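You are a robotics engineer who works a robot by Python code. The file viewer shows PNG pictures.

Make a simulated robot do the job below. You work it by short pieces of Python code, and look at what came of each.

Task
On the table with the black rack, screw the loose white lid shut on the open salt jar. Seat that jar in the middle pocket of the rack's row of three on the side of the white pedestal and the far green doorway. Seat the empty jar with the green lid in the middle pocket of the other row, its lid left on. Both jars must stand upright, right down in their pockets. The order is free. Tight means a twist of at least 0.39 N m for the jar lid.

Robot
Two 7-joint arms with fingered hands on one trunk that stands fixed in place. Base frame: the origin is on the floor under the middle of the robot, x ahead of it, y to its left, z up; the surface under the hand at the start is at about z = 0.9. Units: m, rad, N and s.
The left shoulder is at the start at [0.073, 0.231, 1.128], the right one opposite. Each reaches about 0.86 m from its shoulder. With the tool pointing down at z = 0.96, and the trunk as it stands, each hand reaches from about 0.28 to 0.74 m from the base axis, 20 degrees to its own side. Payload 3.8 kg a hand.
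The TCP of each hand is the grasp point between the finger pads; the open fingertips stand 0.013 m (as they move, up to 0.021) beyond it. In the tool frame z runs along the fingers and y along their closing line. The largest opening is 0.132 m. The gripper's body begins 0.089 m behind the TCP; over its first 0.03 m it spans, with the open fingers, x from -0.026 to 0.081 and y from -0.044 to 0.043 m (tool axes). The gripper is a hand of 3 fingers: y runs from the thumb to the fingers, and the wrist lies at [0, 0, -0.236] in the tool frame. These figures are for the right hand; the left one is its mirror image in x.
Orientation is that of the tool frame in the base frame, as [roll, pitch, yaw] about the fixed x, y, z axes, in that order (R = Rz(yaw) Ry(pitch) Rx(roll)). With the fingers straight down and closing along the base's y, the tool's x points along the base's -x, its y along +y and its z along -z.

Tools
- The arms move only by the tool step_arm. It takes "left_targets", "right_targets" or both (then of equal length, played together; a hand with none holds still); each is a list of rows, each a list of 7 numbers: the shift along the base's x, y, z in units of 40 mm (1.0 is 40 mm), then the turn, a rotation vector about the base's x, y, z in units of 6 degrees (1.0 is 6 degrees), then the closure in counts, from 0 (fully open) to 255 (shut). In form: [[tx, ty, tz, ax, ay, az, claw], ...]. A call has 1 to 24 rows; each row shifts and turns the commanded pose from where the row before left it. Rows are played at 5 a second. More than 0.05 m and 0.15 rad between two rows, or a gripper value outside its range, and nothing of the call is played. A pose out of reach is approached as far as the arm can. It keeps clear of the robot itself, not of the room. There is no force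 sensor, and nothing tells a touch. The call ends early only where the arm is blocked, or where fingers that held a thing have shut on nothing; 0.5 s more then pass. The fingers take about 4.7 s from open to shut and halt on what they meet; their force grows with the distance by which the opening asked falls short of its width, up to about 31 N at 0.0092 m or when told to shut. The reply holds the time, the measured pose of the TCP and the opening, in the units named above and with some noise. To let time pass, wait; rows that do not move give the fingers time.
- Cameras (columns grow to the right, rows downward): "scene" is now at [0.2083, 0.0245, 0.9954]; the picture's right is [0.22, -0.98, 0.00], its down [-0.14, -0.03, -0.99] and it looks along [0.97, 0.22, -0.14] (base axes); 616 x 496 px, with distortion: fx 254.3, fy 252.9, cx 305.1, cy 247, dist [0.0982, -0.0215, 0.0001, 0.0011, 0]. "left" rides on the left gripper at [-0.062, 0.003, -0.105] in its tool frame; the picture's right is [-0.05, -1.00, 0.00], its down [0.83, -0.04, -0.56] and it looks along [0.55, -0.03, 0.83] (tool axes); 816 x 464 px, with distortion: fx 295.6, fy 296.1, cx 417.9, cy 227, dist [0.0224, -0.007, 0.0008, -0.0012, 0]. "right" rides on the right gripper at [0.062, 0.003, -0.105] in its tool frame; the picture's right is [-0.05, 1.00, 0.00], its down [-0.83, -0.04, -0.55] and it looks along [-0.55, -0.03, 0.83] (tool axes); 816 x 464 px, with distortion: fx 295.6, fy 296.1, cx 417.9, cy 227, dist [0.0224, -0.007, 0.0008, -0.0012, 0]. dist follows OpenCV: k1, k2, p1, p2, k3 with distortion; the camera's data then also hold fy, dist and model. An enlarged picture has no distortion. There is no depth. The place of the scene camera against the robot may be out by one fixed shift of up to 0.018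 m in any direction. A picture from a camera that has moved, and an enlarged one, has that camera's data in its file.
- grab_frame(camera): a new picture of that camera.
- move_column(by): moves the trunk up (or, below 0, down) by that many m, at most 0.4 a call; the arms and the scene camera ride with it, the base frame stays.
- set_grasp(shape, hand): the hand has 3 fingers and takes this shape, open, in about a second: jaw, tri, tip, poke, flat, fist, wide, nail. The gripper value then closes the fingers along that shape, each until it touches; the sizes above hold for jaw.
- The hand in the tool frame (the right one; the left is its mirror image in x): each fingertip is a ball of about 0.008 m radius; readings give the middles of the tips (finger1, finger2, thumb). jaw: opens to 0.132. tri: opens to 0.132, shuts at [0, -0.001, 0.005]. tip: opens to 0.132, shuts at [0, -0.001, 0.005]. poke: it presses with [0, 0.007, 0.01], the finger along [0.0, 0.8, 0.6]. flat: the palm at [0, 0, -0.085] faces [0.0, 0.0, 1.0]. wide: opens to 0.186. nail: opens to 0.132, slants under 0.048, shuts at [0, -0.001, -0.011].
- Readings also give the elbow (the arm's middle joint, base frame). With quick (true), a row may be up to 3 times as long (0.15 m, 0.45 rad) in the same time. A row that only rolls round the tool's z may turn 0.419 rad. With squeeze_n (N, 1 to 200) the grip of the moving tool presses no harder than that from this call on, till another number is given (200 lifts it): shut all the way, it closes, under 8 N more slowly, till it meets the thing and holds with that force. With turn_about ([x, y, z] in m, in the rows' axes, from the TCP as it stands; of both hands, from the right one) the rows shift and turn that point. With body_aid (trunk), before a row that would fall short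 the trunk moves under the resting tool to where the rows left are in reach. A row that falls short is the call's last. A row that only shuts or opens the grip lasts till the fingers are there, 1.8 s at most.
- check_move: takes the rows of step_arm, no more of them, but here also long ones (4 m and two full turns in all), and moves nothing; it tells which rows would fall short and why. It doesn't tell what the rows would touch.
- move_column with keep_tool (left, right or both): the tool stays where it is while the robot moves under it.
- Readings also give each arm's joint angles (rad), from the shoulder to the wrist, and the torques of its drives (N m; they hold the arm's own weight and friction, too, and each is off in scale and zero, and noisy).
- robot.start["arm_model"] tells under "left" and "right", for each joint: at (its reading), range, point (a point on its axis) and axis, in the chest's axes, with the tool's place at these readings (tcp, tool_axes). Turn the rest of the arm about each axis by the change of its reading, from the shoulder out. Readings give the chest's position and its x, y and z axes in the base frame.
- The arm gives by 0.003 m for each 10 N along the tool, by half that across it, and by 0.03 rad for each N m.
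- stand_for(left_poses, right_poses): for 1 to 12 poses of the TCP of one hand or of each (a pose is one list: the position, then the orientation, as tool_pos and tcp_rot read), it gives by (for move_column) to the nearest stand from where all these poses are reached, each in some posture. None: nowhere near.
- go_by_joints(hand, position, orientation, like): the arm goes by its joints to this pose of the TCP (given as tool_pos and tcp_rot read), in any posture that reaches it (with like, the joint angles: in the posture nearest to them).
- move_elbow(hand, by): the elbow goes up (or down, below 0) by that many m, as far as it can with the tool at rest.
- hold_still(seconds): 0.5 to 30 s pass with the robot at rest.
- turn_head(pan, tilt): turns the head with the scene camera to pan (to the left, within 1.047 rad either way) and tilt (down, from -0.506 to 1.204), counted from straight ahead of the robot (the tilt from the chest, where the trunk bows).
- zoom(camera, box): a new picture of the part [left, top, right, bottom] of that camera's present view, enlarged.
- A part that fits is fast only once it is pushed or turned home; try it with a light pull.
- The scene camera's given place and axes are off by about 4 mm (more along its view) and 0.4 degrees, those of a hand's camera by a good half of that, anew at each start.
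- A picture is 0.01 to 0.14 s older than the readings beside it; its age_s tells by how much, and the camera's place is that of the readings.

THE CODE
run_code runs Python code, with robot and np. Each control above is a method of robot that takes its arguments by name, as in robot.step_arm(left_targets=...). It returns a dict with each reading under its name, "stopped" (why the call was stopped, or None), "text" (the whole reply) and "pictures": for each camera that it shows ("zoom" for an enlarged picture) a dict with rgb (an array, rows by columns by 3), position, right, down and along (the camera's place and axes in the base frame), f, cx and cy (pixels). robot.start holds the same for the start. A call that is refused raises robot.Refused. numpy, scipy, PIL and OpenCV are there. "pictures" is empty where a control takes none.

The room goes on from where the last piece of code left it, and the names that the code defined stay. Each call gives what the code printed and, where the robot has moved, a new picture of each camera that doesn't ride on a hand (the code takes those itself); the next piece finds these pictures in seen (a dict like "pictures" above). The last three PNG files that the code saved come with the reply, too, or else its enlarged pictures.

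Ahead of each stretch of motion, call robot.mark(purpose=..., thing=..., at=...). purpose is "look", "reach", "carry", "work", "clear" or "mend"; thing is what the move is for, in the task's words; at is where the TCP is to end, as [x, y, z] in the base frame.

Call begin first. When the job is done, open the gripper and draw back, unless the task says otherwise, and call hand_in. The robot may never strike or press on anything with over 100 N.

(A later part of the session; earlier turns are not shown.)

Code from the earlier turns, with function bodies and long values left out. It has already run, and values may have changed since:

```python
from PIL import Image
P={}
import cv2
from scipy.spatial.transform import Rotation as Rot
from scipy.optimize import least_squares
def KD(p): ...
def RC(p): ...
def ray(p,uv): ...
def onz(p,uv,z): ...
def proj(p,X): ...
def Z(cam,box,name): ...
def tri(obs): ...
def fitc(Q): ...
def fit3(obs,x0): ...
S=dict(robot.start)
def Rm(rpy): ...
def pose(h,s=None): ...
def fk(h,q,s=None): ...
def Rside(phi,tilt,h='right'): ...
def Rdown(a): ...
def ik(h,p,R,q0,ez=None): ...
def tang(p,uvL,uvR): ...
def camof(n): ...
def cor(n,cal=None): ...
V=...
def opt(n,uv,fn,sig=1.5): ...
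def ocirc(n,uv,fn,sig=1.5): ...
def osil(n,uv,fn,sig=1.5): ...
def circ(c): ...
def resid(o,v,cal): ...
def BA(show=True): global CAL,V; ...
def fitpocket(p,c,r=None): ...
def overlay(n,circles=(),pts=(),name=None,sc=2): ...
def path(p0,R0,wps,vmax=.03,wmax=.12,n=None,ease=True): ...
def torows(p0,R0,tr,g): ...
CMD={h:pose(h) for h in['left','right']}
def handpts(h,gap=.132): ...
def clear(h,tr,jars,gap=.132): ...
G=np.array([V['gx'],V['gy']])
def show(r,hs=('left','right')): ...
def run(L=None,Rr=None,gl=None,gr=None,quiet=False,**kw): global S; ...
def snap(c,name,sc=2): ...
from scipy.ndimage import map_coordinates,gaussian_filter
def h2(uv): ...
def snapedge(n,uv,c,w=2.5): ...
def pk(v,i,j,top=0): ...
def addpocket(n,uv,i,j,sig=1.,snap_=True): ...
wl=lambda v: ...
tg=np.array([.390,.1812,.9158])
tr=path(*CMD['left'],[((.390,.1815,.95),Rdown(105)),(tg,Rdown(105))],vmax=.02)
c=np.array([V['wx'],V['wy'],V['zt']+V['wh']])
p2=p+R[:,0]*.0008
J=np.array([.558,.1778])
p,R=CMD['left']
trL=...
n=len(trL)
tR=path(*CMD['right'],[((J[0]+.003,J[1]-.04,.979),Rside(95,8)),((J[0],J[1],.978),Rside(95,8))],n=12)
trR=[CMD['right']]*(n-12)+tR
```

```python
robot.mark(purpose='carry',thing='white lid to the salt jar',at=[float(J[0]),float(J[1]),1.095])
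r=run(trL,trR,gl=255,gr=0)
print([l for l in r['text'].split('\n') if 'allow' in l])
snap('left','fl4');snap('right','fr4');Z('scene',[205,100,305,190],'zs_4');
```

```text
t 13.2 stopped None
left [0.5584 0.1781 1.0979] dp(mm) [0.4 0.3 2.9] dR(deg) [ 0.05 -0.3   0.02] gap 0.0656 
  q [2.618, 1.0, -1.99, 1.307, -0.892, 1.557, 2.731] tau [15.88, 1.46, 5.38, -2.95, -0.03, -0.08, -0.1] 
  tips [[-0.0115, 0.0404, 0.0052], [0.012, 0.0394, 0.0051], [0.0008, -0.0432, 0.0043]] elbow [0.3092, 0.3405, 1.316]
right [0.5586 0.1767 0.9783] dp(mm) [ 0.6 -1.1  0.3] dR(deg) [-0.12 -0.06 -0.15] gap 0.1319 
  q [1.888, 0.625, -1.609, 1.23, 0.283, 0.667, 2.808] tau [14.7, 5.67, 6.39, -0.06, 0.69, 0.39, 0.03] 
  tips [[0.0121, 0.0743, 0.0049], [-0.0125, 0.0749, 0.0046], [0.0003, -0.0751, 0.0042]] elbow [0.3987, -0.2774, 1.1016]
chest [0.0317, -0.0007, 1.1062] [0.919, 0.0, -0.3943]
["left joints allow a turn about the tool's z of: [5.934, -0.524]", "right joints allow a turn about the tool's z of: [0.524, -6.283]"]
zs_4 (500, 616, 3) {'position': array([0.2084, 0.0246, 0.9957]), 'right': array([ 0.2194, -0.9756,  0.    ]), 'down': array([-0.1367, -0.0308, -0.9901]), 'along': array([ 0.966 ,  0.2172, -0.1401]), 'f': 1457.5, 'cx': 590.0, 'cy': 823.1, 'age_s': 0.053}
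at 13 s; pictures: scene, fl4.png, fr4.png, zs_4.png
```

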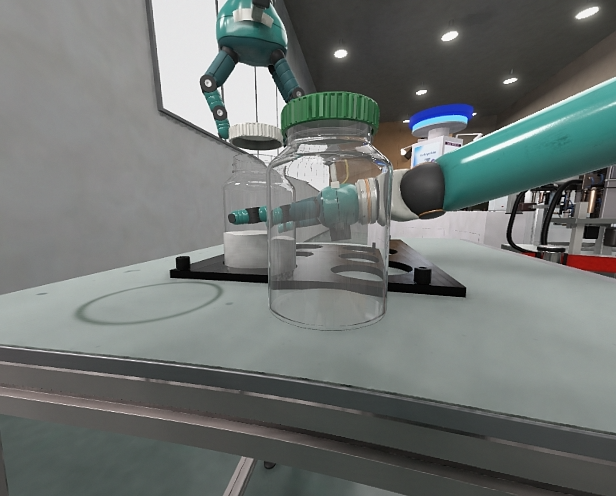

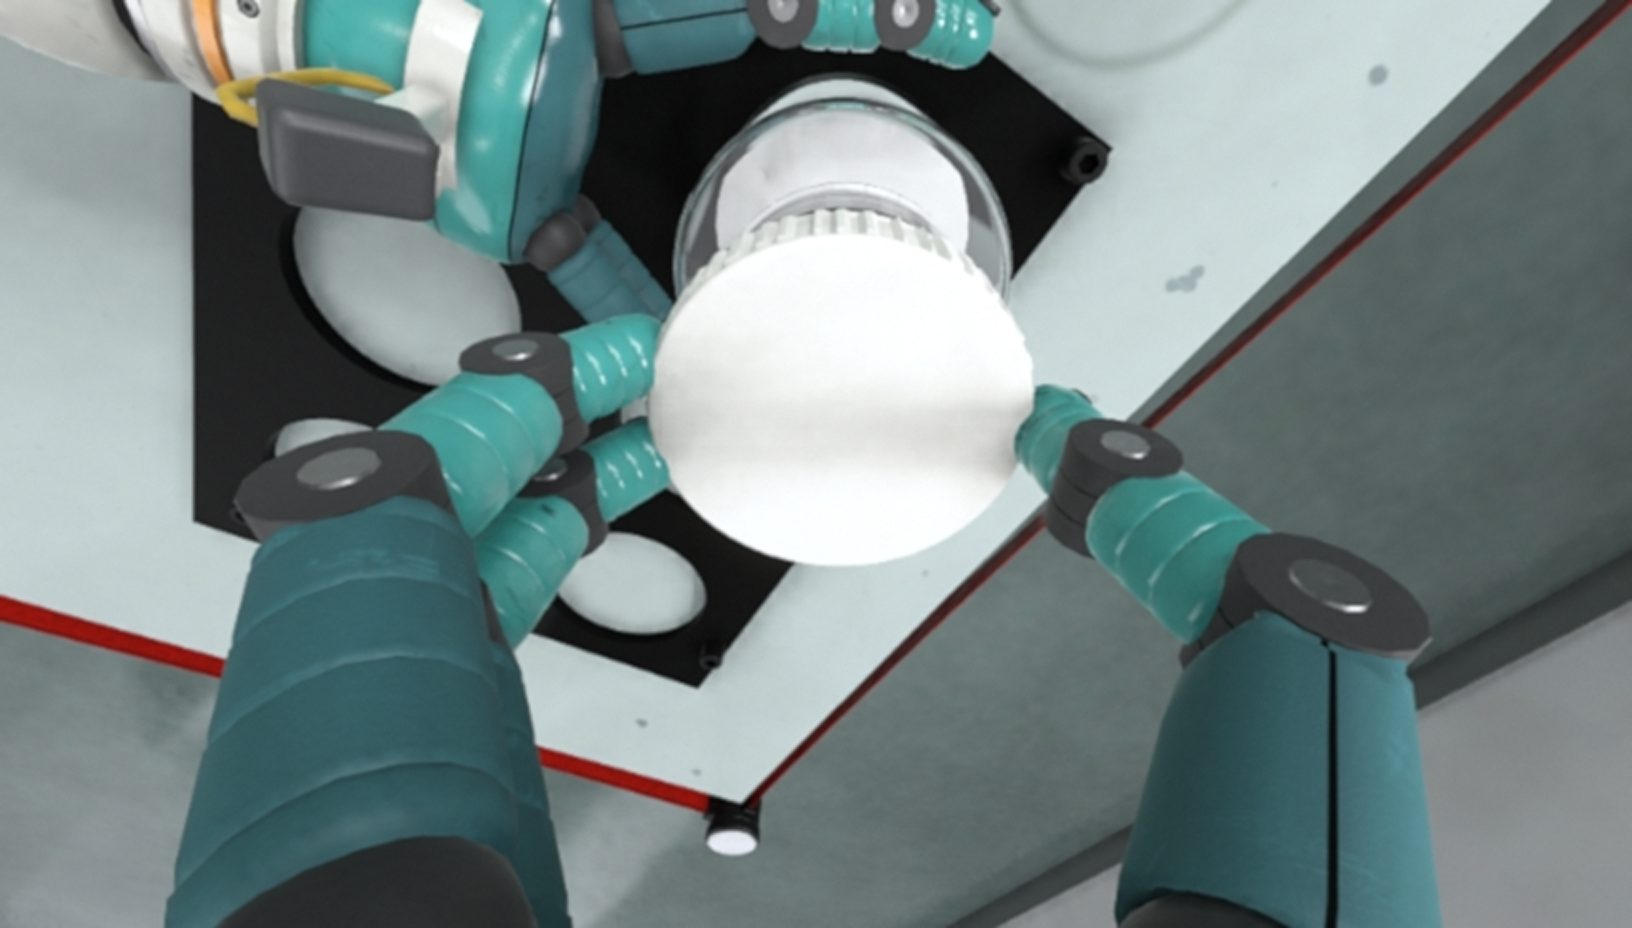

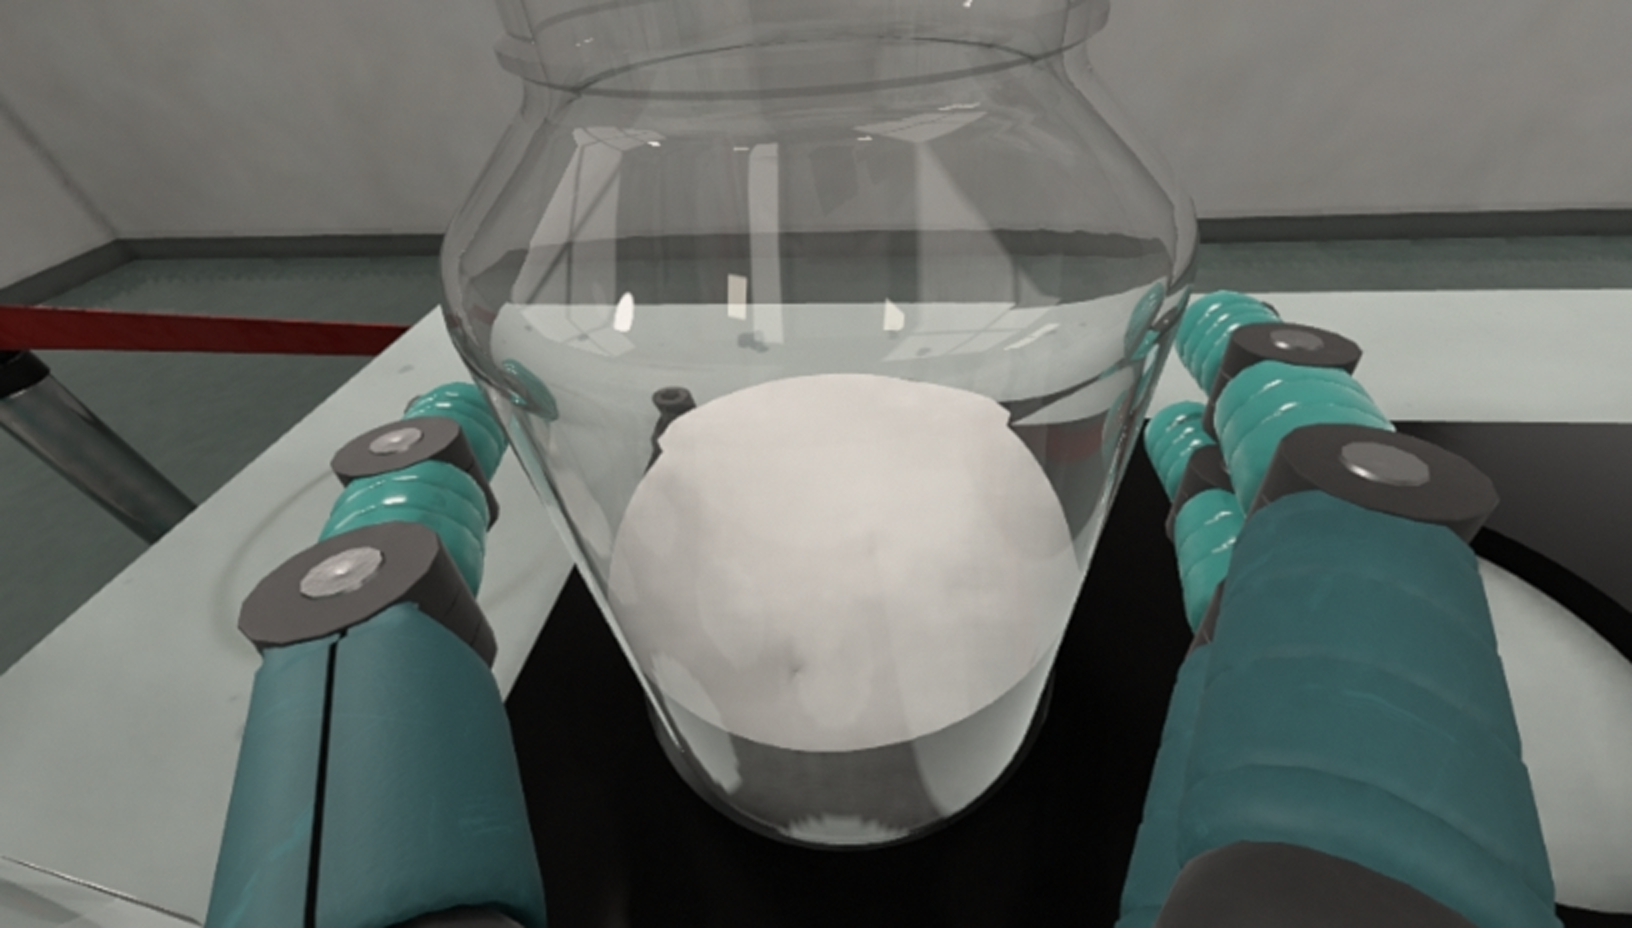

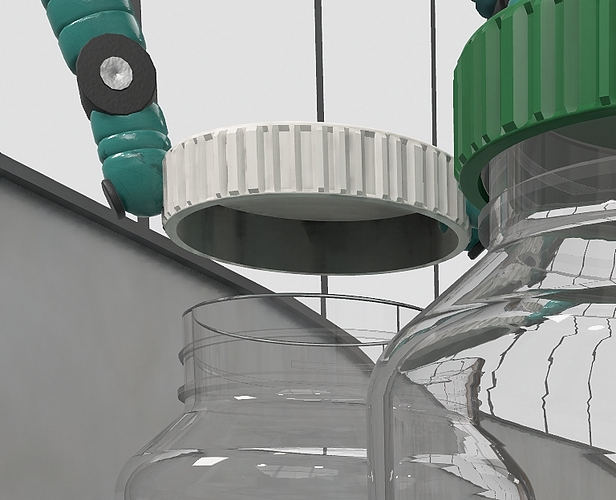

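```python
def snapline(n,uv,nn=(1,0),w=2.5):
    g=gaussian_filter(P[n]['rgb'].astype(float).mean(2),.7);out=[];nn=np.array(nn,float)
    for u in np.array(uv,float):
        s=np.arange(-w,w+.01,.1);pr=map_coordinates(g,(u+s[:,None]*nn)[:,::-1].T,order=3)
        out.append(u+s[np.argmax(np.abs(np.gradient(pr)))]*nn)
    return np.array(out)
e=snapline('fr4',h2([(465,360),(540,500),(600,610),(635,675),(1170,350),(1120,480),(1085,570),(1060,640)]));print(e*2)
osil('fr4',e,lambda v:(v['jx'],v['jy'],v['jr']),2)
addpocket('fr4',h2([(1495,565),(1540,585),(1580,613),(1620,652)]),1,1,2)
addpocket('fl4',h2([(297,230),(305,285),(340,336),(400,374),(440,385),(510,280),(520,320)]),1,0,1)
addpocket('fl4',h2([(590,545),(630,532),(675,550),(703,585),(690,623),(640,633),(590,619),(562,595)]),2,1,1)
addpocket('fl4',h2([(278,440),(295,423),(330,418),(365,424)]),2,0,1)
opt('fl4',h2((1088,162)),lambda v:(v['bx'],v['by'],v['zt']+v['th']+v['hb']),1)
opt('fl4',h2((1112,149)),lambda v:(v['x1'],v['y1'],v['zt']+v['th']),1)
opt('fl4',h2((1378,74)),lambda v:(v['s2x'],v['s2y'],v['zt']),1)
ocirc('fl2',snapedge('fl2',h2([(646,400),(665,320),(720,268),(790,240),(860,238),(950,268),(1005,322),(1028,400),(1000,490),(930,548),(835,569),(740,547),(670,485)]),wl(V)),wl,2)
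BA()
p,R=pose('right');print('jar in right tool',R.T@(np.array([V['jx'],V['jy'],p[2]])-p))
```

```text
[[ 461.5  359.5]
 [ 538.5  499.5]
 [ 600.5  609.5]
 [ 636.1  674.5]
 [1169.1  349.5]
 [1120.7  479.5]
 [1086.7  569.5]
 [1060.9  639.5]]
zt=0.9006(0.5) th=0.0097(0.4) x0=0.4755(0.8) y0=-0.0731(0.7) x1=0.4755(0.4) y1=0.2658(0.4) hb=0.0155(0.6) bx=0.4861(0.4) by=0.2548(0.4) cx=0.4856(1.1) cy=-0.0362(0.9) s1x=0.4978(1.3) s1y=0.3437(1.5) gx=0.4160(0.3) gy=0.0566(0.3) gz=1.0630(0.6) gr=0.0375(0.2) wx=0.3902(0.3) wy=0.1806(0.3) wh=0.0160(0.5) wr=0.0377(0.2) jx=0.5587(0.5) jy=0.1777(0.5) jr=0.0517(0.3) gR=0.0511(0.3) gro=0.0383(0.3) wro=0.0385(0.4) px=0.5576(0.4) py=0.0141(0.4) pdx=0.1443(0.4) pdy=0.1644(0.5) pa=-0.0021(1.9) pr=0.0543(0.2) tcx=0.3156(1.3) tcy=0.3792(1.4) s2x=0.3985(0.5) s2y=0.3442(0.7) s3x=0.3548(1.1) s3y=0.3454(1.3)
{'left': array([-0.001 , -0.0012,  0.0048, -0.001 , -0.0021,  0.0029]), 'right': array([ 0.0014, -0.0004,  0.0067, -0.004 , -0.0001,  0.0038]), 'scene': array([-0.0119,  0.0027, -0.0086, -0.0032,  0.0027,  0.001 ])} 46.161457726462125
c zr_green [681.  35.] [ 1.2 -2.5 -3.6 -5.  -1.1  1.2  0.4]
s zs_salt [181. 330.] [1.4 5.8 0.1 4.8]
c fl1 [362.6511 142.2865] [-0.4 -0.8 -2.6 -0.   0.2  0.2  0.5  0.5  0.8  0.5  0.2 -0.1]
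c fl4 [295.3251 274.683 ] [ 7.7 -0.3 -0.   0.2]
jar in right tool [0.0001 0.0002 0.001 ]
at 13 s; pictures: none, as the robot has not moved
```

```python
robot.mark(purpose='reach',thing='salt jar',at=[float(J[0]),float(J[1]),.978])
r=run(None,[CMD['right']],gr=255)
snap('right','fr5');Z('left',[310,20,530,300],'zl_5');Z('scene',[215,110,300,180],'zs_5');
Image.fromarray(cv2.resize(P['zs_5']['rgb'],None,fx=2,fy=2,interpolation=cv2.INTER_CUBIC)).save('zs_5.png')
```

```text
t 15.7 stopped None
left [0.5582 0.178  1.098 ] dp(mm) [0.2 0.2 3. ] dR(deg) [-0.21  0.21 -0.15] gap 0.0656 
  q [2.615, 0.997, -1.988, 1.299, -0.887, 1.564, 2.726] tau [16.14, 1.62, 5.04, -3.07, 0.05, -0.05, -0.03] 
  tips [[-0.0115, 0.0404, 0.0052], [0.012, 0.0394, 0.0051], [0.0008, -0.0432, 0.0043]] elbow [0.3092, 0.3405, 1.316]
right [0.5587 0.1766 0.9781] dp(mm) [ 0.7 -1.2  0.1] dR(deg) [-0.12 -0.07 -0.15] gap 0.0928 
  q [1.888, 0.625, -1.609, 1.23, 0.283, 0.667, 2.808] tau [14.43, 5.24, 6.63, 0.69, 0.7, 0.74, -0.08] 
  tips [[0.0121, 0.0552, 0.0061], [-0.0123, 0.0553, 0.0055], [0.0005, -0.057, 0.0041]] elbow [0.3987, -0.2774, 1.1016]
chest [0.0318, -0.0007, 1.1062] [0.919, 0.0, -0.3943]
zl_5 (459, 816, 3) {'position': array([0.5059, 0.1454, 1.2022]), 'right': array([-0.5147,  0.8573, -0.0015]), 'down': array([0.714 , 0.4297, 0.5528]), 'along': array([ 0.4747,  0.2834, -0.8333]), 'f': 488.4, 'cx': 404.2, 'cy': 338.8, 'age_s': 0.028}
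zs_5 (500, 616, 3) {'position': array([0.2084, 0.0245, 0.9957]), 'right': array([ 0.2193, -0.9756,  0.    ]), 'down': array([-0.1367, -0.0307, -0.9901]), 'along': array([ 0.966 ,  0.2172, -0.1401]), 'f': 1868.8, 'cx': 652.2, 'cy': 987.0, 'age_s': 0.026}
at 16 s; pictures: scene, fr5.png, zl_5.png, zs_5.png
```

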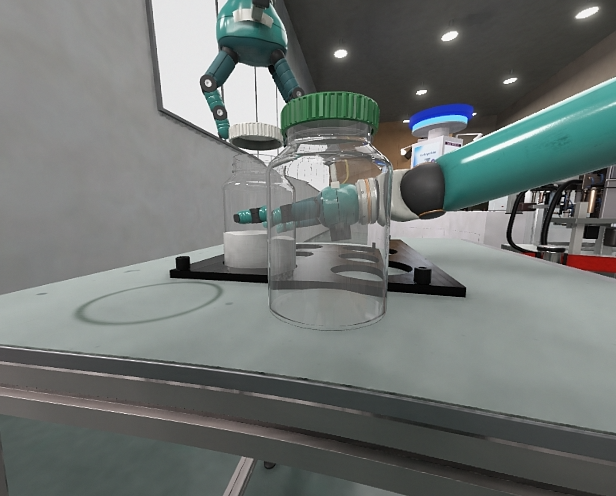

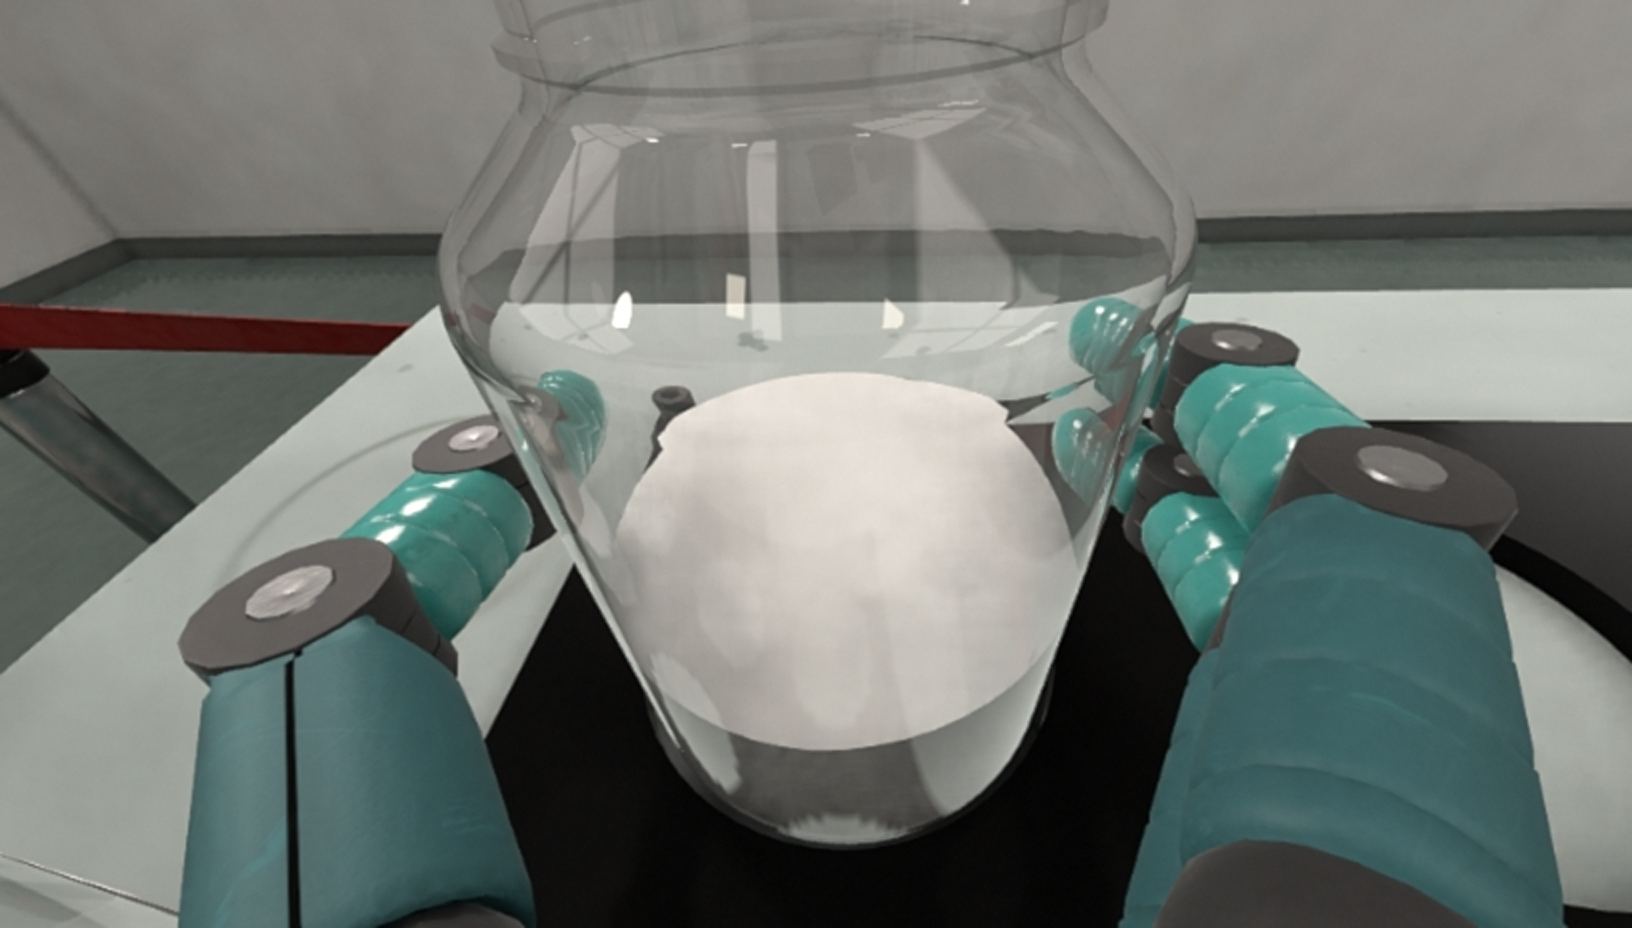

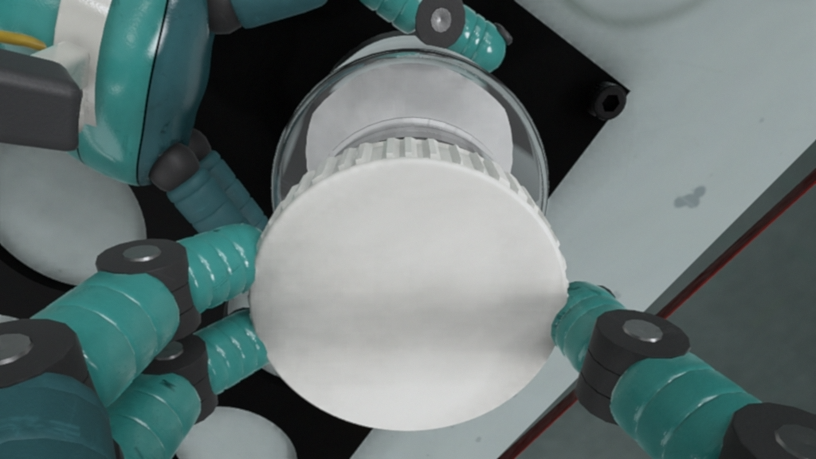

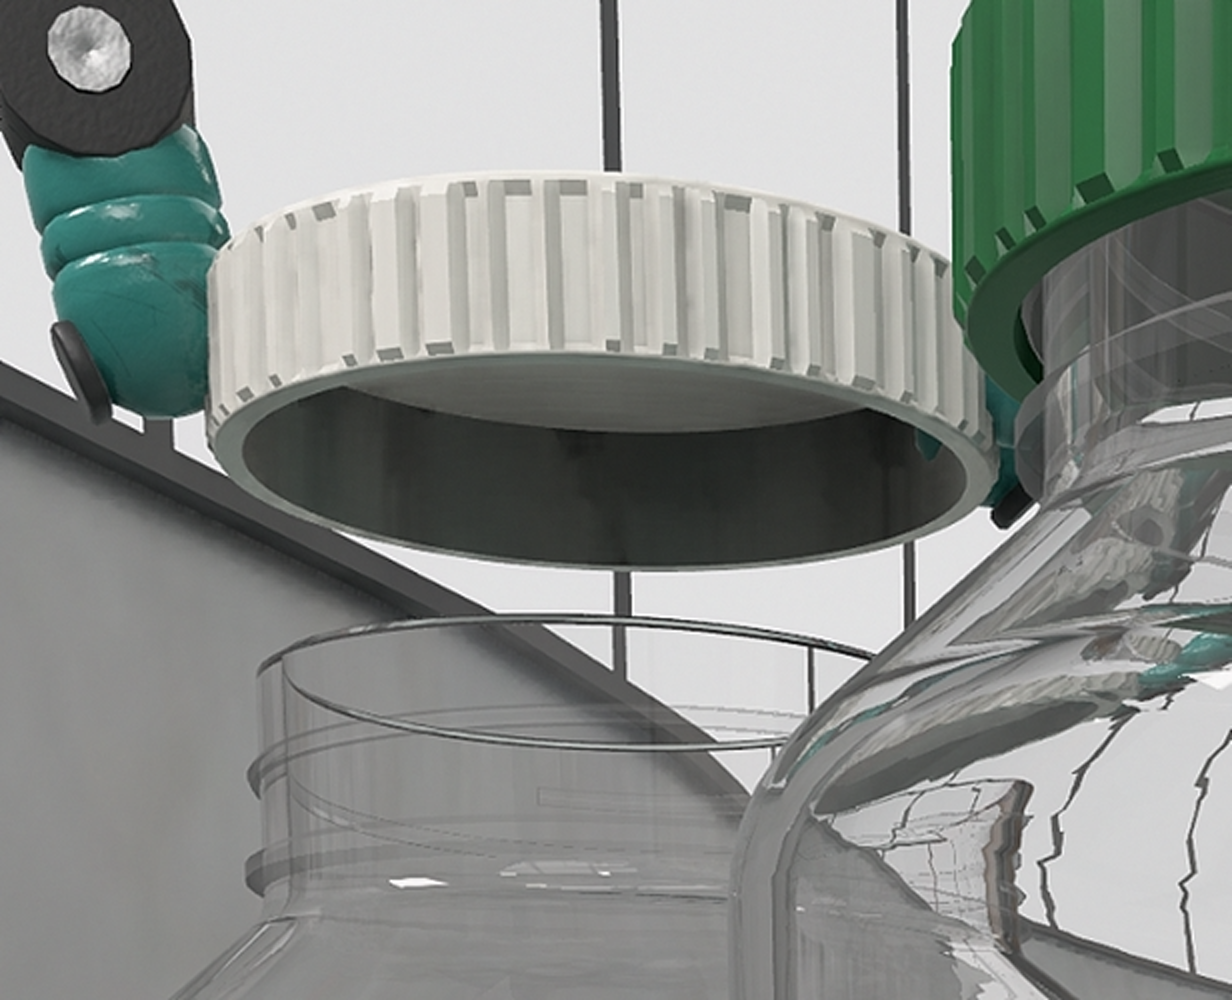

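```python
def cres(n,uv,c,nrm,r):
    p=cor(n);nrm=nrm/np.linalg.norm(nrm);a=np.cross([0,1,0],nrm);a/=np.linalg.norm(a);b=np.cross(nrm,a)
    T=np.linspace(0,2*np.pi,721)
    q=proj(p,c+r*(np.outer(np.cos(T),a)+np.outer(np.sin(T),b)));m=(q[1:]+q[:-1])/2;t=q[1:]-q[:-1];t/=np.linalg.norm(t,axis=1,keepdims=True)
    uv=np.array(uv,float);i=np.argmin(((uv[:,None]-m[None])**2).sum(2),1);d=uv-m[i]
    return d[:,0]*t[i,1]-d[:,1]*t[i,0]
topL=[(251,300),(262,245),(300,197),(350,168),(410,158),(470,170),(520,202),(552,245),(552,345),(520,390),(470,420),(412,431),(350,420),(300,392),(265,350)]
inS=h2([(243,452),(270,413),(340,387),(450,366),(570,361),(700,369),(830,396),(920,432),(964,478),(930,520),(830,553),(700,566),(560,564),(420,544),(310,508)])
topS=h2([(260,218),(350,190),(450,176),(560,170),(680,178),(800,198),(900,230)])
def f(x):
    nrm=np.array([x[3],x[4],1.])
    return np.r_[cres('zl_5',topL,x[:3],nrm,x[5]),cres('zs_5',inS,x[:3]-nrm*x[7],nrm,x[6]),cres('zs_5',topS,x[:3],nrm,x[5])*.5,(x[5]-.0375)/.0003,(x[7]-.016)/.001]
s=least_squares(f,[.558,.178,1.098,0,0,.0375,.035,.016],x_scale=.001);LID=s.x;print('lid',s.x,np.degrees(s.x[3:5]),s.fun.round(1))
p,R=pose('left');print('lid top in tool',R.T@(s.x[:3]-p))
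rimS=h2([(258,672),(300,641),(400,620),(520,612),(640,615),(760,630),(850,650)])
rimS2=h2([(330,706),(430,732),(560,748),(700,750)])
rimL=[(340,143),(370,125),(410,117),(450,125),(478,143)]
def f(x):
    nrm=np.array([0,0,1.]);return np.r_[cres('zs_5',rimS,x[:3],nrm,x[3]),cres('zs_5',rimS2,x[:3],nrm,x[3])*.3,cres('zl_5',rimL,x[:3],nrm,x[3])]
s=least_squares(f,[.558,.178,1.06,.034],x_scale=.001);print('rim',s.x,s.fun.round(1))
overlay('zl_5',[(V['jx'],V['jy'],1.0615,.034),(V['jx'],V['jy'],1.043,.036),(*LID[:3],.0375)])
overlay('zs_5',[(V['jx'],V['jy'],1.0615,.034),(V['jx'],V['jy'],1.043,.036),(*LID[:2],LID[2]-.016,.0355)])
```

```text
lid [0.5603 0.1777 1.0966 0.0299 0.0099 0.0375 0.0349 0.0155] [1.7111 0.5678] [-0.6 -0.7 -0.6 -2.  -2.2 -0.5  2.4  3.6  3.4  0.5 -0.9 -1.6 -0.4 -0.1
 -0.3  3.3  0.8 -0.9  0.4  0.9  1.2 -0.3 -1.7 -2.9 -2.6 -0.8 -0.1  1.1
  1.4  0.8  0.5 -0.3 -0.4  0.2  0.3  0.5  0.6  0.2 -0.5]
lid top in tool [0.0017 0.0013 0.0014]
rim [0.5559 0.1761 1.0597 0.0343] [ 0.6  0.4  1.3  1.8  1.2 -1.3 -4.1 -1.3 -0.6 -0.2 -0.4  0.2 -1.4 -2.
 -0.1  3.5]
at 16 s; pictures: zl_5_o.png, zs_5_o.png
```

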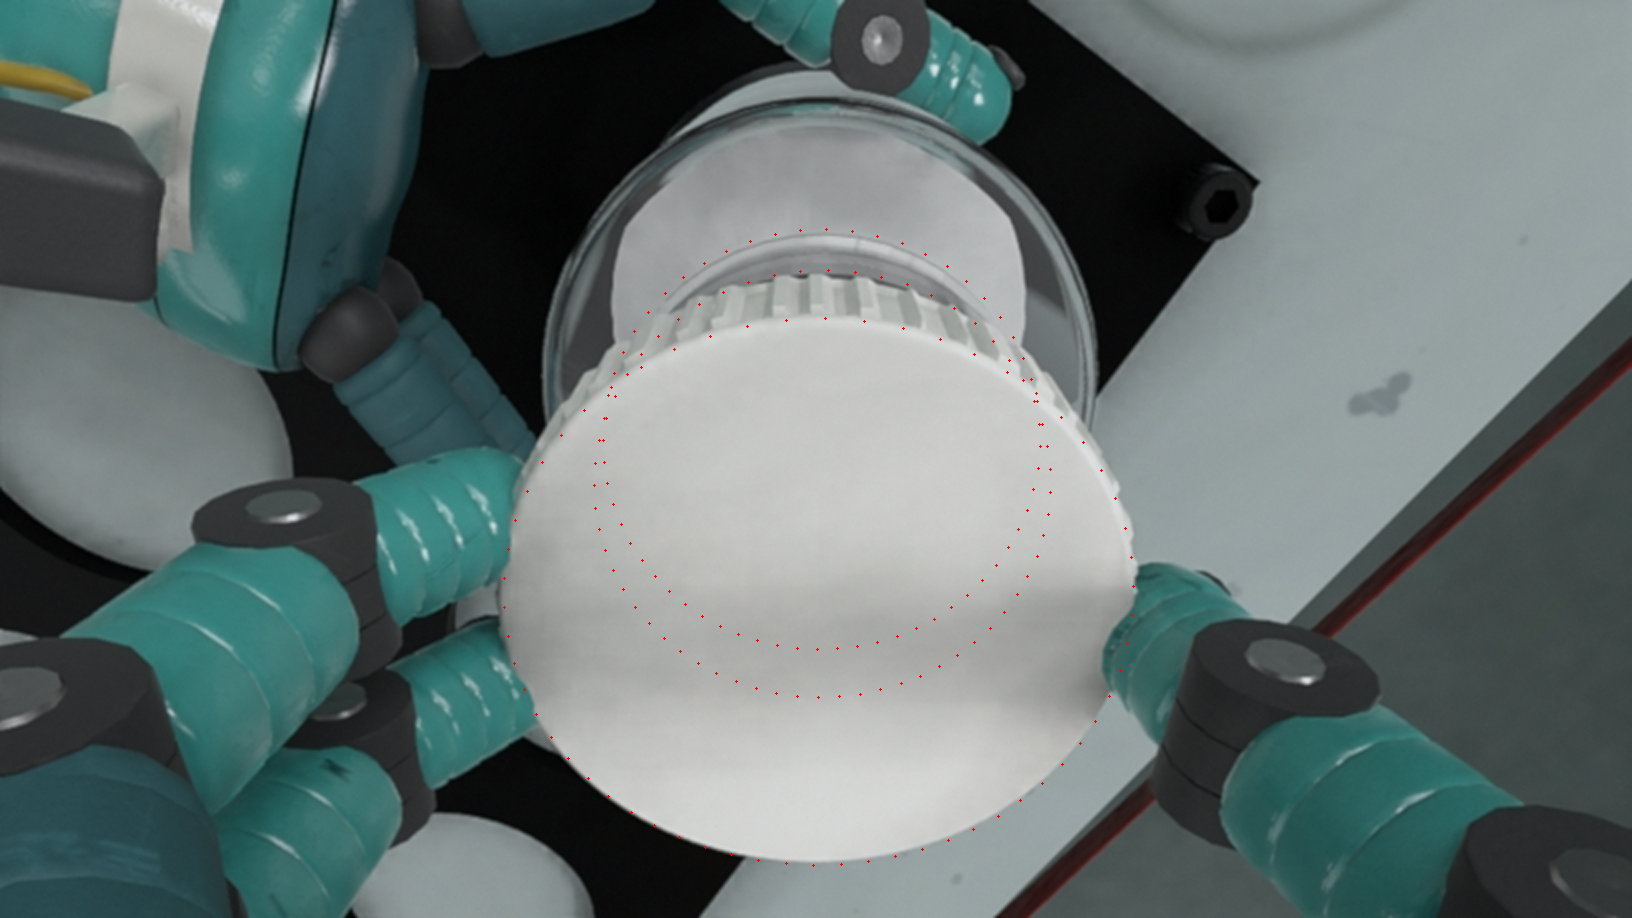

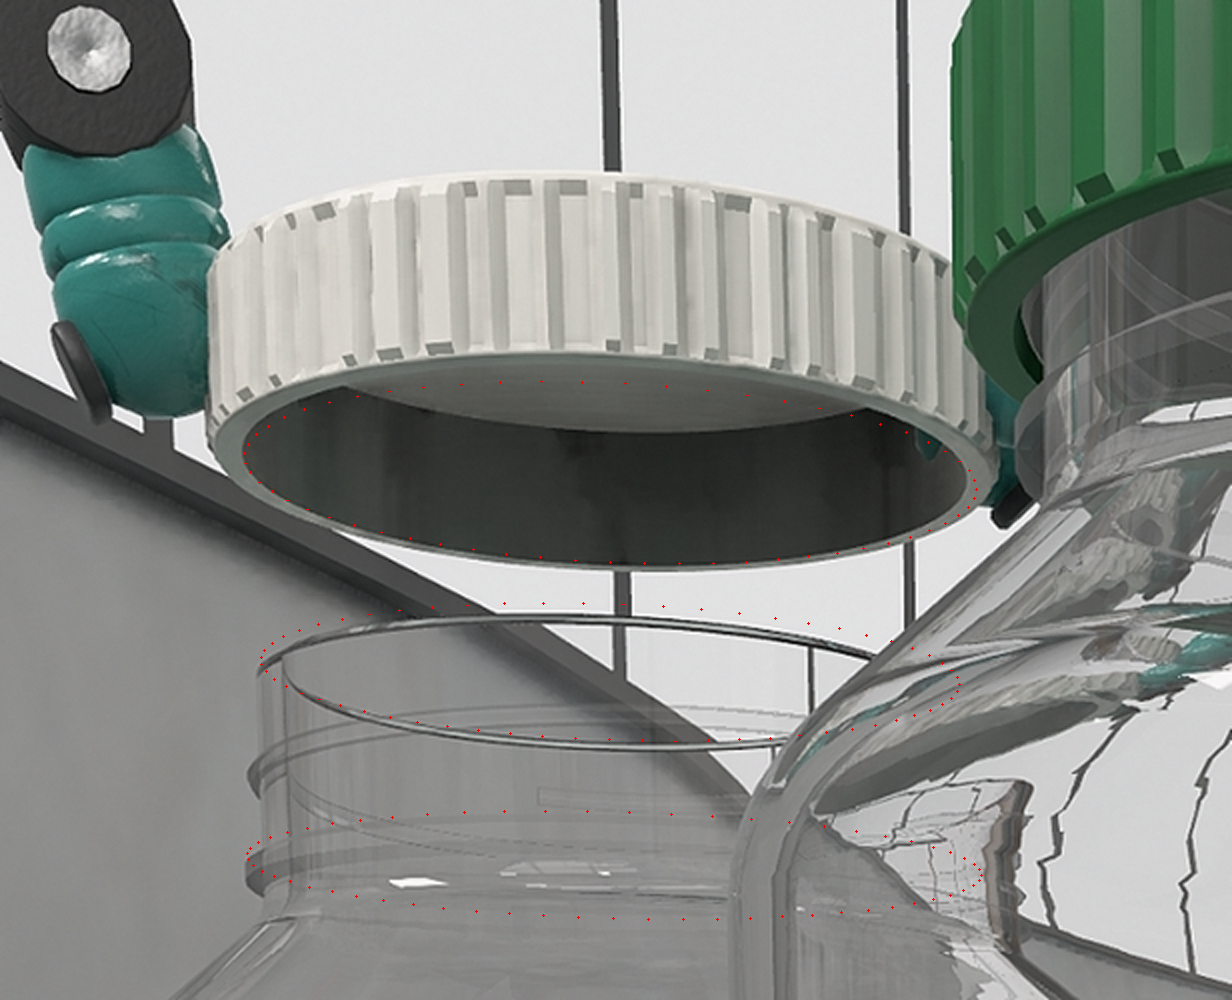

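```python
p,R=CMD['left']
cT=R.T@(LID[:3]-p);nW=np.array([LID[3],LID[4],1]);nW/=np.linalg.norm(nW)
ax=np.cross(nW,[0,0,1]);Rl0=Rot.from_rotvec(ax).as_matrix()@R
JA=np.array([.5586,.1777])
def lidpose(z,ang):
    R=Rot.from_euler('z',-ang,degrees=True).as_matrix()@Rl0
    return np.r_[JA,z]-R@cT,R
robot.mark(purpose='carry',thing='white lid onto the salt jar',at=lidpose(1.068,0)[0].tolist())
r=run([lidpose(z,0) for z in(1.092,1.085,1.080,1.076,1.073,1.070,1.068)])
snap('right','fr6');Z('left',[310,20,530,300],'zl_6');Z('scene',[215,120,300,190],'zs_6');
overlay('zs_6',[(*JA,1.068,.0375),(*JA,1.068-.0155,.0375)],name='zs_6')
```

```text
t 17.6 stopped None
left [0.5569 0.177  1.0666] dp(mm) [ 0.5 -0.9  0.2] dR(deg) [ 0.22  0.31 -0.09] gap 0.0655 
  q [2.597, 1.025, -2.004, 1.407, -0.935, 1.471, 2.779] tau [16.52, 1.54, 5.44, -4.02, 0.01, 0.13, -0.03] 
  tips [[-0.0115, 0.0404, 0.0052], [0.012, 0.0394, 0.0051], [0.0008, -0.0432, 0.0043]] elbow [0.3137, 0.3531, 1.3117]
right [0.5586 0.1766 0.9781] dp(mm) [ 0.6 -1.2  0.1] dR(deg) [-0.12 -0.07 -0.15] gap 0.0923 
  q [1.888, 0.625, -1.609, 1.23, 0.283, 0.667, 2.808] tau [15.27, 5.01, 5.98, -0.22, 0.65, 0.7, -0.03] 
  tips [[0.0121, 0.0552, 0.0061], [-0.0123, 0.0553, 0.0055], [0.0005, -0.057, 0.0041]] elbow [0.3987, -0.2774, 1.1016]
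chest [0.0319, -0.0007, 1.1062] [0.9189, 0.0, -0.3945]
zl_6 (459, 816, 3) {'position': array([0.5006, 0.1449, 1.1696]), 'right': array([-0.5129,  0.8585, -0.0015]), 'down': array([0.6999, 0.4192, 0.5783]), 'along': array([ 0.4971,  0.2956, -0.8158]), 'f': 488.4, 'cx': 404.2, 'cy': 338.8, 'age_s': 0.033}
zs_6 (500, 616, 3) {'position': array([0.2085, 0.0245, 0.9956]), 'right': array([ 0.2193, -0.9757, -0.0001]), 'down': array([-0.1368, -0.0307, -0.9901]), 'along': array([ 0.966 ,  0.2172, -0.1402]), 'f': 1858.4, 'cx': 650.8, 'cy': 913.0, 'age_s': 0.03}
at 18 s; pictures: scene, fr6.png, zl_6.png, zs_6.png
```

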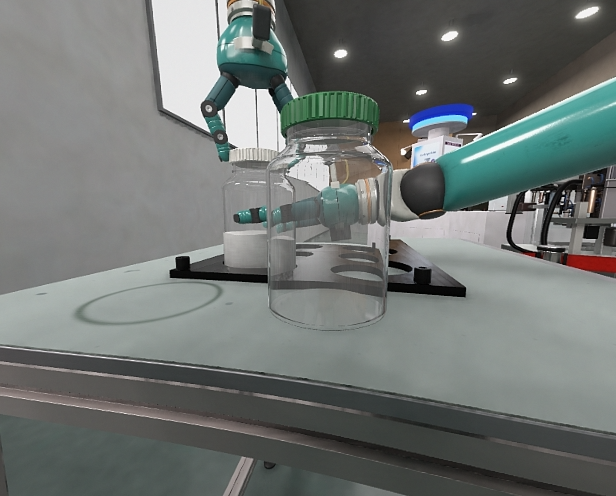

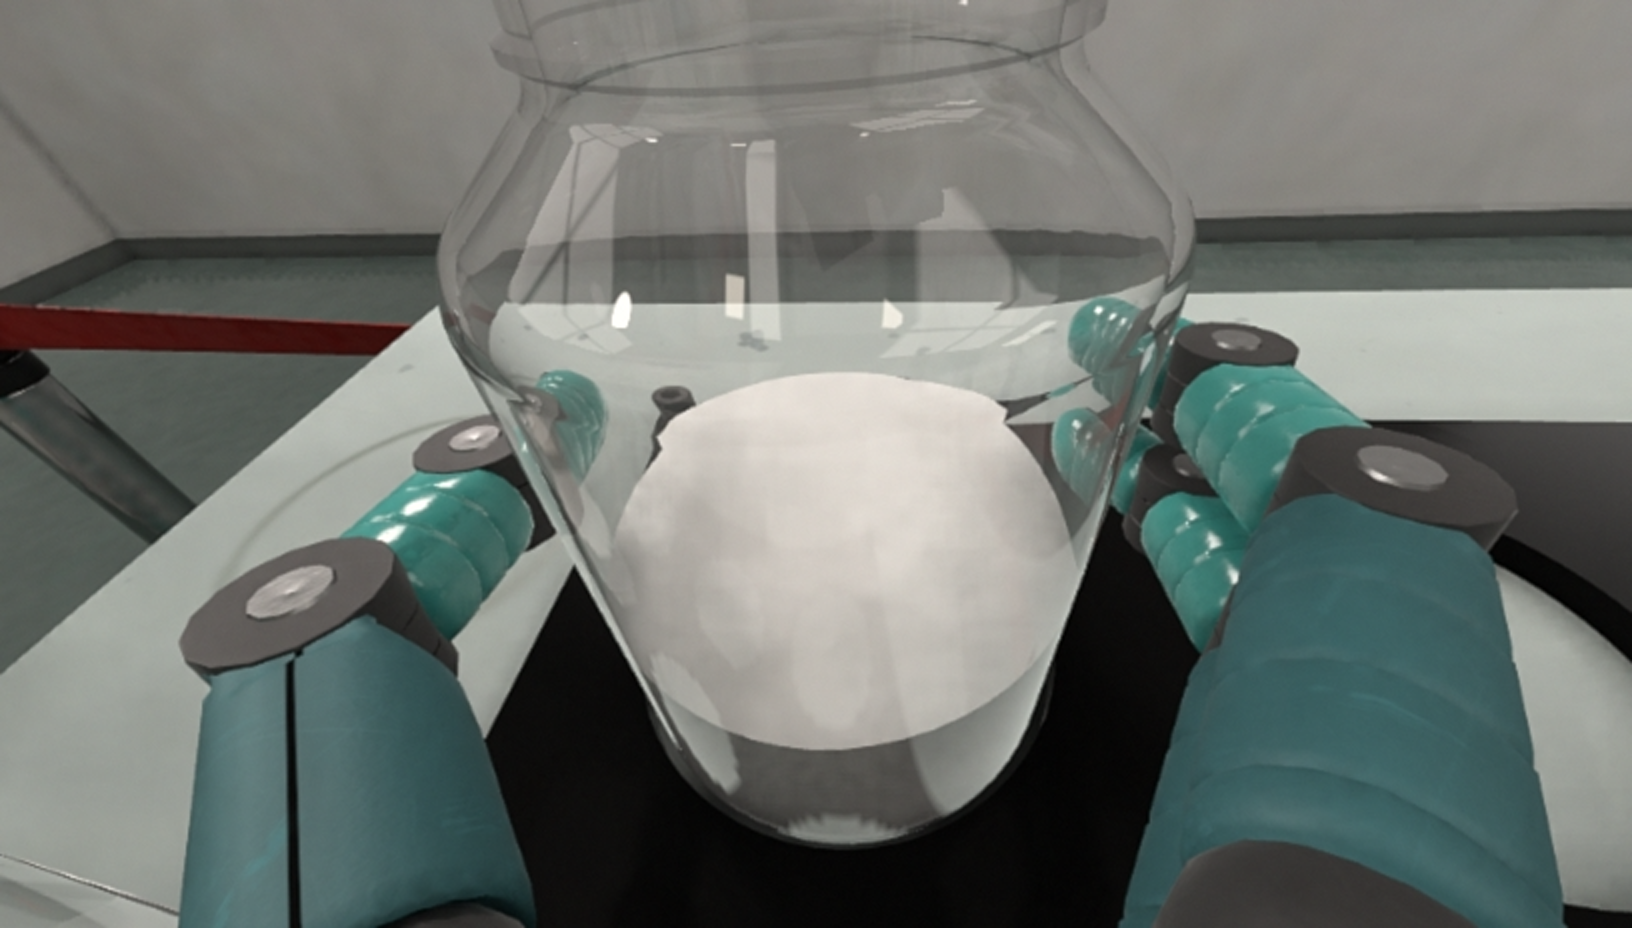

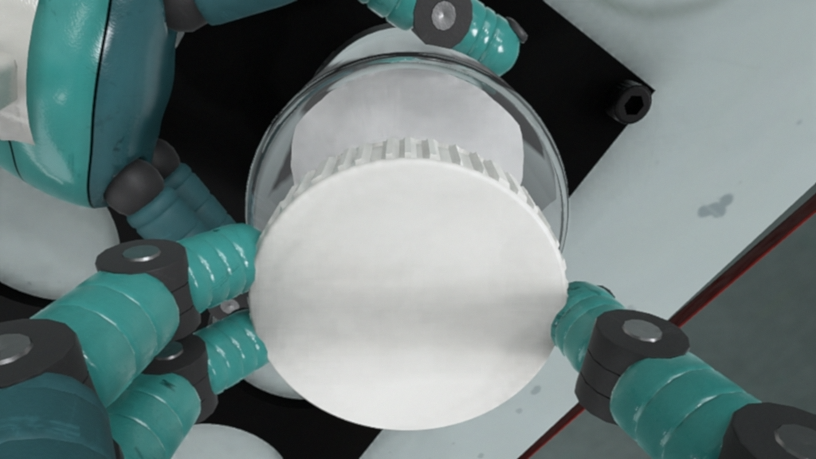

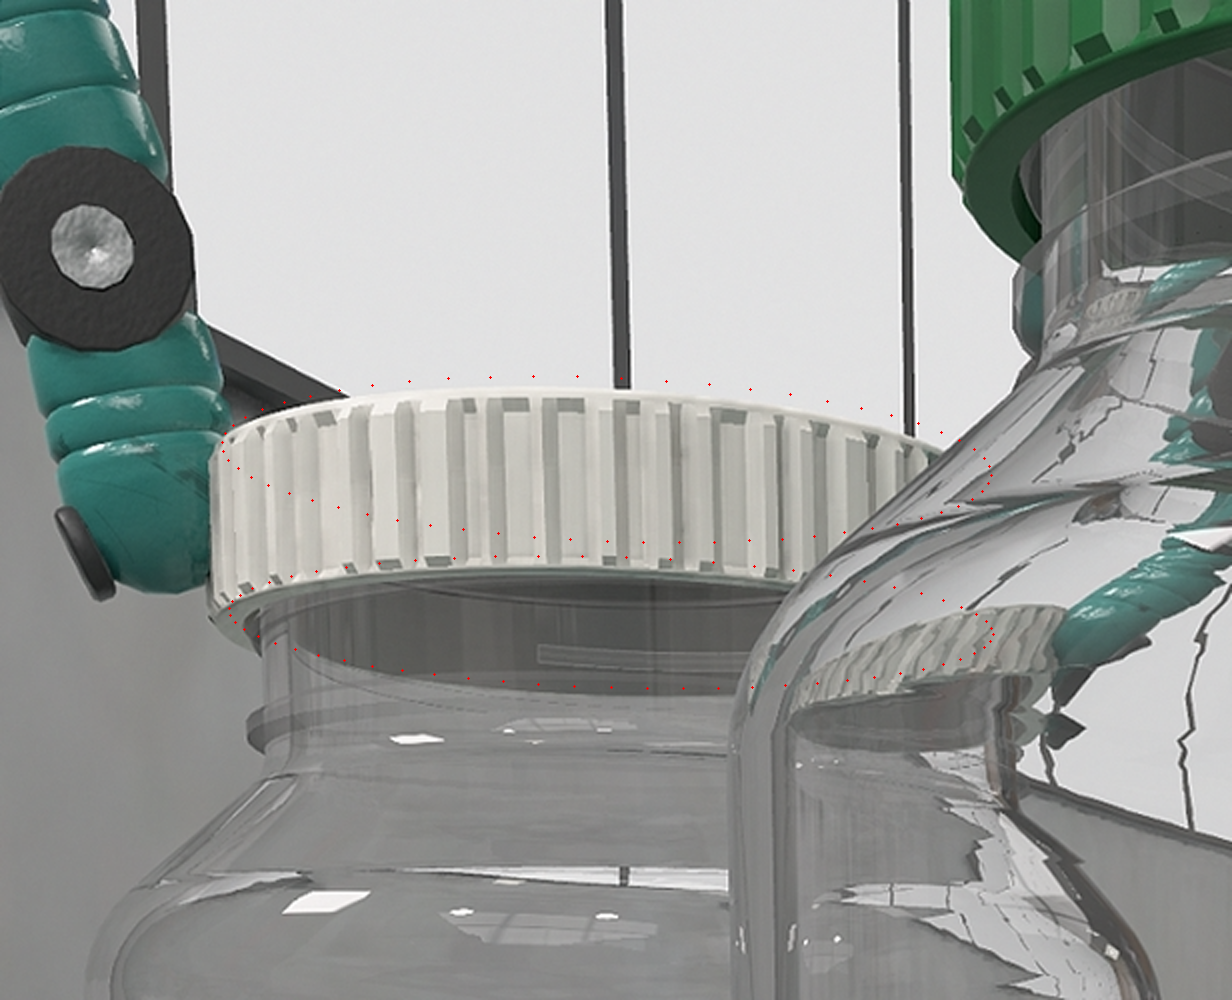

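```python
robot.mark(purpose='work',thing='white lid: screw it shut on the salt jar',at=lidpose(1.064,0)[0].tolist())
r=run([lidpose(z,0) for z in(1.066,1.064)])
Z('scene',[215,120,300,190],'zs_7');
overlay('zs_7',[(*JA,1.068,.0375),(*JA,1.068-.0155,.0375)],name='zs_7')
```

```text
t 18.2 stopped None
left [0.5569 0.1769 1.0662] dp(mm) [ 0.5 -1.   3.8] dR(deg) [ 0.16  0.02 -0.1 ] gap 0.0655 
  q [2.595, 1.025, -2.004, 1.41, -0.939, 1.468, 2.78] tau [12.92, 0.75, 4.49, -1.96, 0.13, -0.3, 0.0] 
  tips [[-0.0115, 0.0404, 0.0052], [0.012, 0.0394, 0.0051], [0.0008, -0.0432, 0.0043]] elbow [0.3137, 0.3531, 1.3117]
right [0.5586 0.1765 0.9781] dp(mm) [ 0.6 -1.3  0.1] dR(deg) [-0.12 -0.07 -0.15] gap 0.0923 
  q [1.887, 0.625, -1.609, 1.229, 0.283, 0.668, 2.808] tau [14.82, 4.31, 6.17, 0.4, 0.73, 0.92, -0.03] 
  tips [[0.0121, 0.0552, 0.0061], [-0.0123, 0.0553, 0.0055], [0.0005, -0.057, 0.0041]] elbow [0.3987, -0.2774, 1.1016]
chest [0.0314, -0.0007, 1.1064] [0.9192, 0.0, -0.3938]
zs_7 (500, 616, 3) {'position': array([0.2082, 0.0245, 0.9959]), 'right': array([ 0.2193, -0.9756,  0.0001]), 'down': array([-0.1364, -0.0307, -0.9902]), 'along': array([ 0.9661,  0.2172, -0.1398]), 'f': 1858.4, 'cx': 650.8, 'cy': 913.0, 'age_s': 0.032}
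at 18 s; pictures: scene, zs_7.png
```

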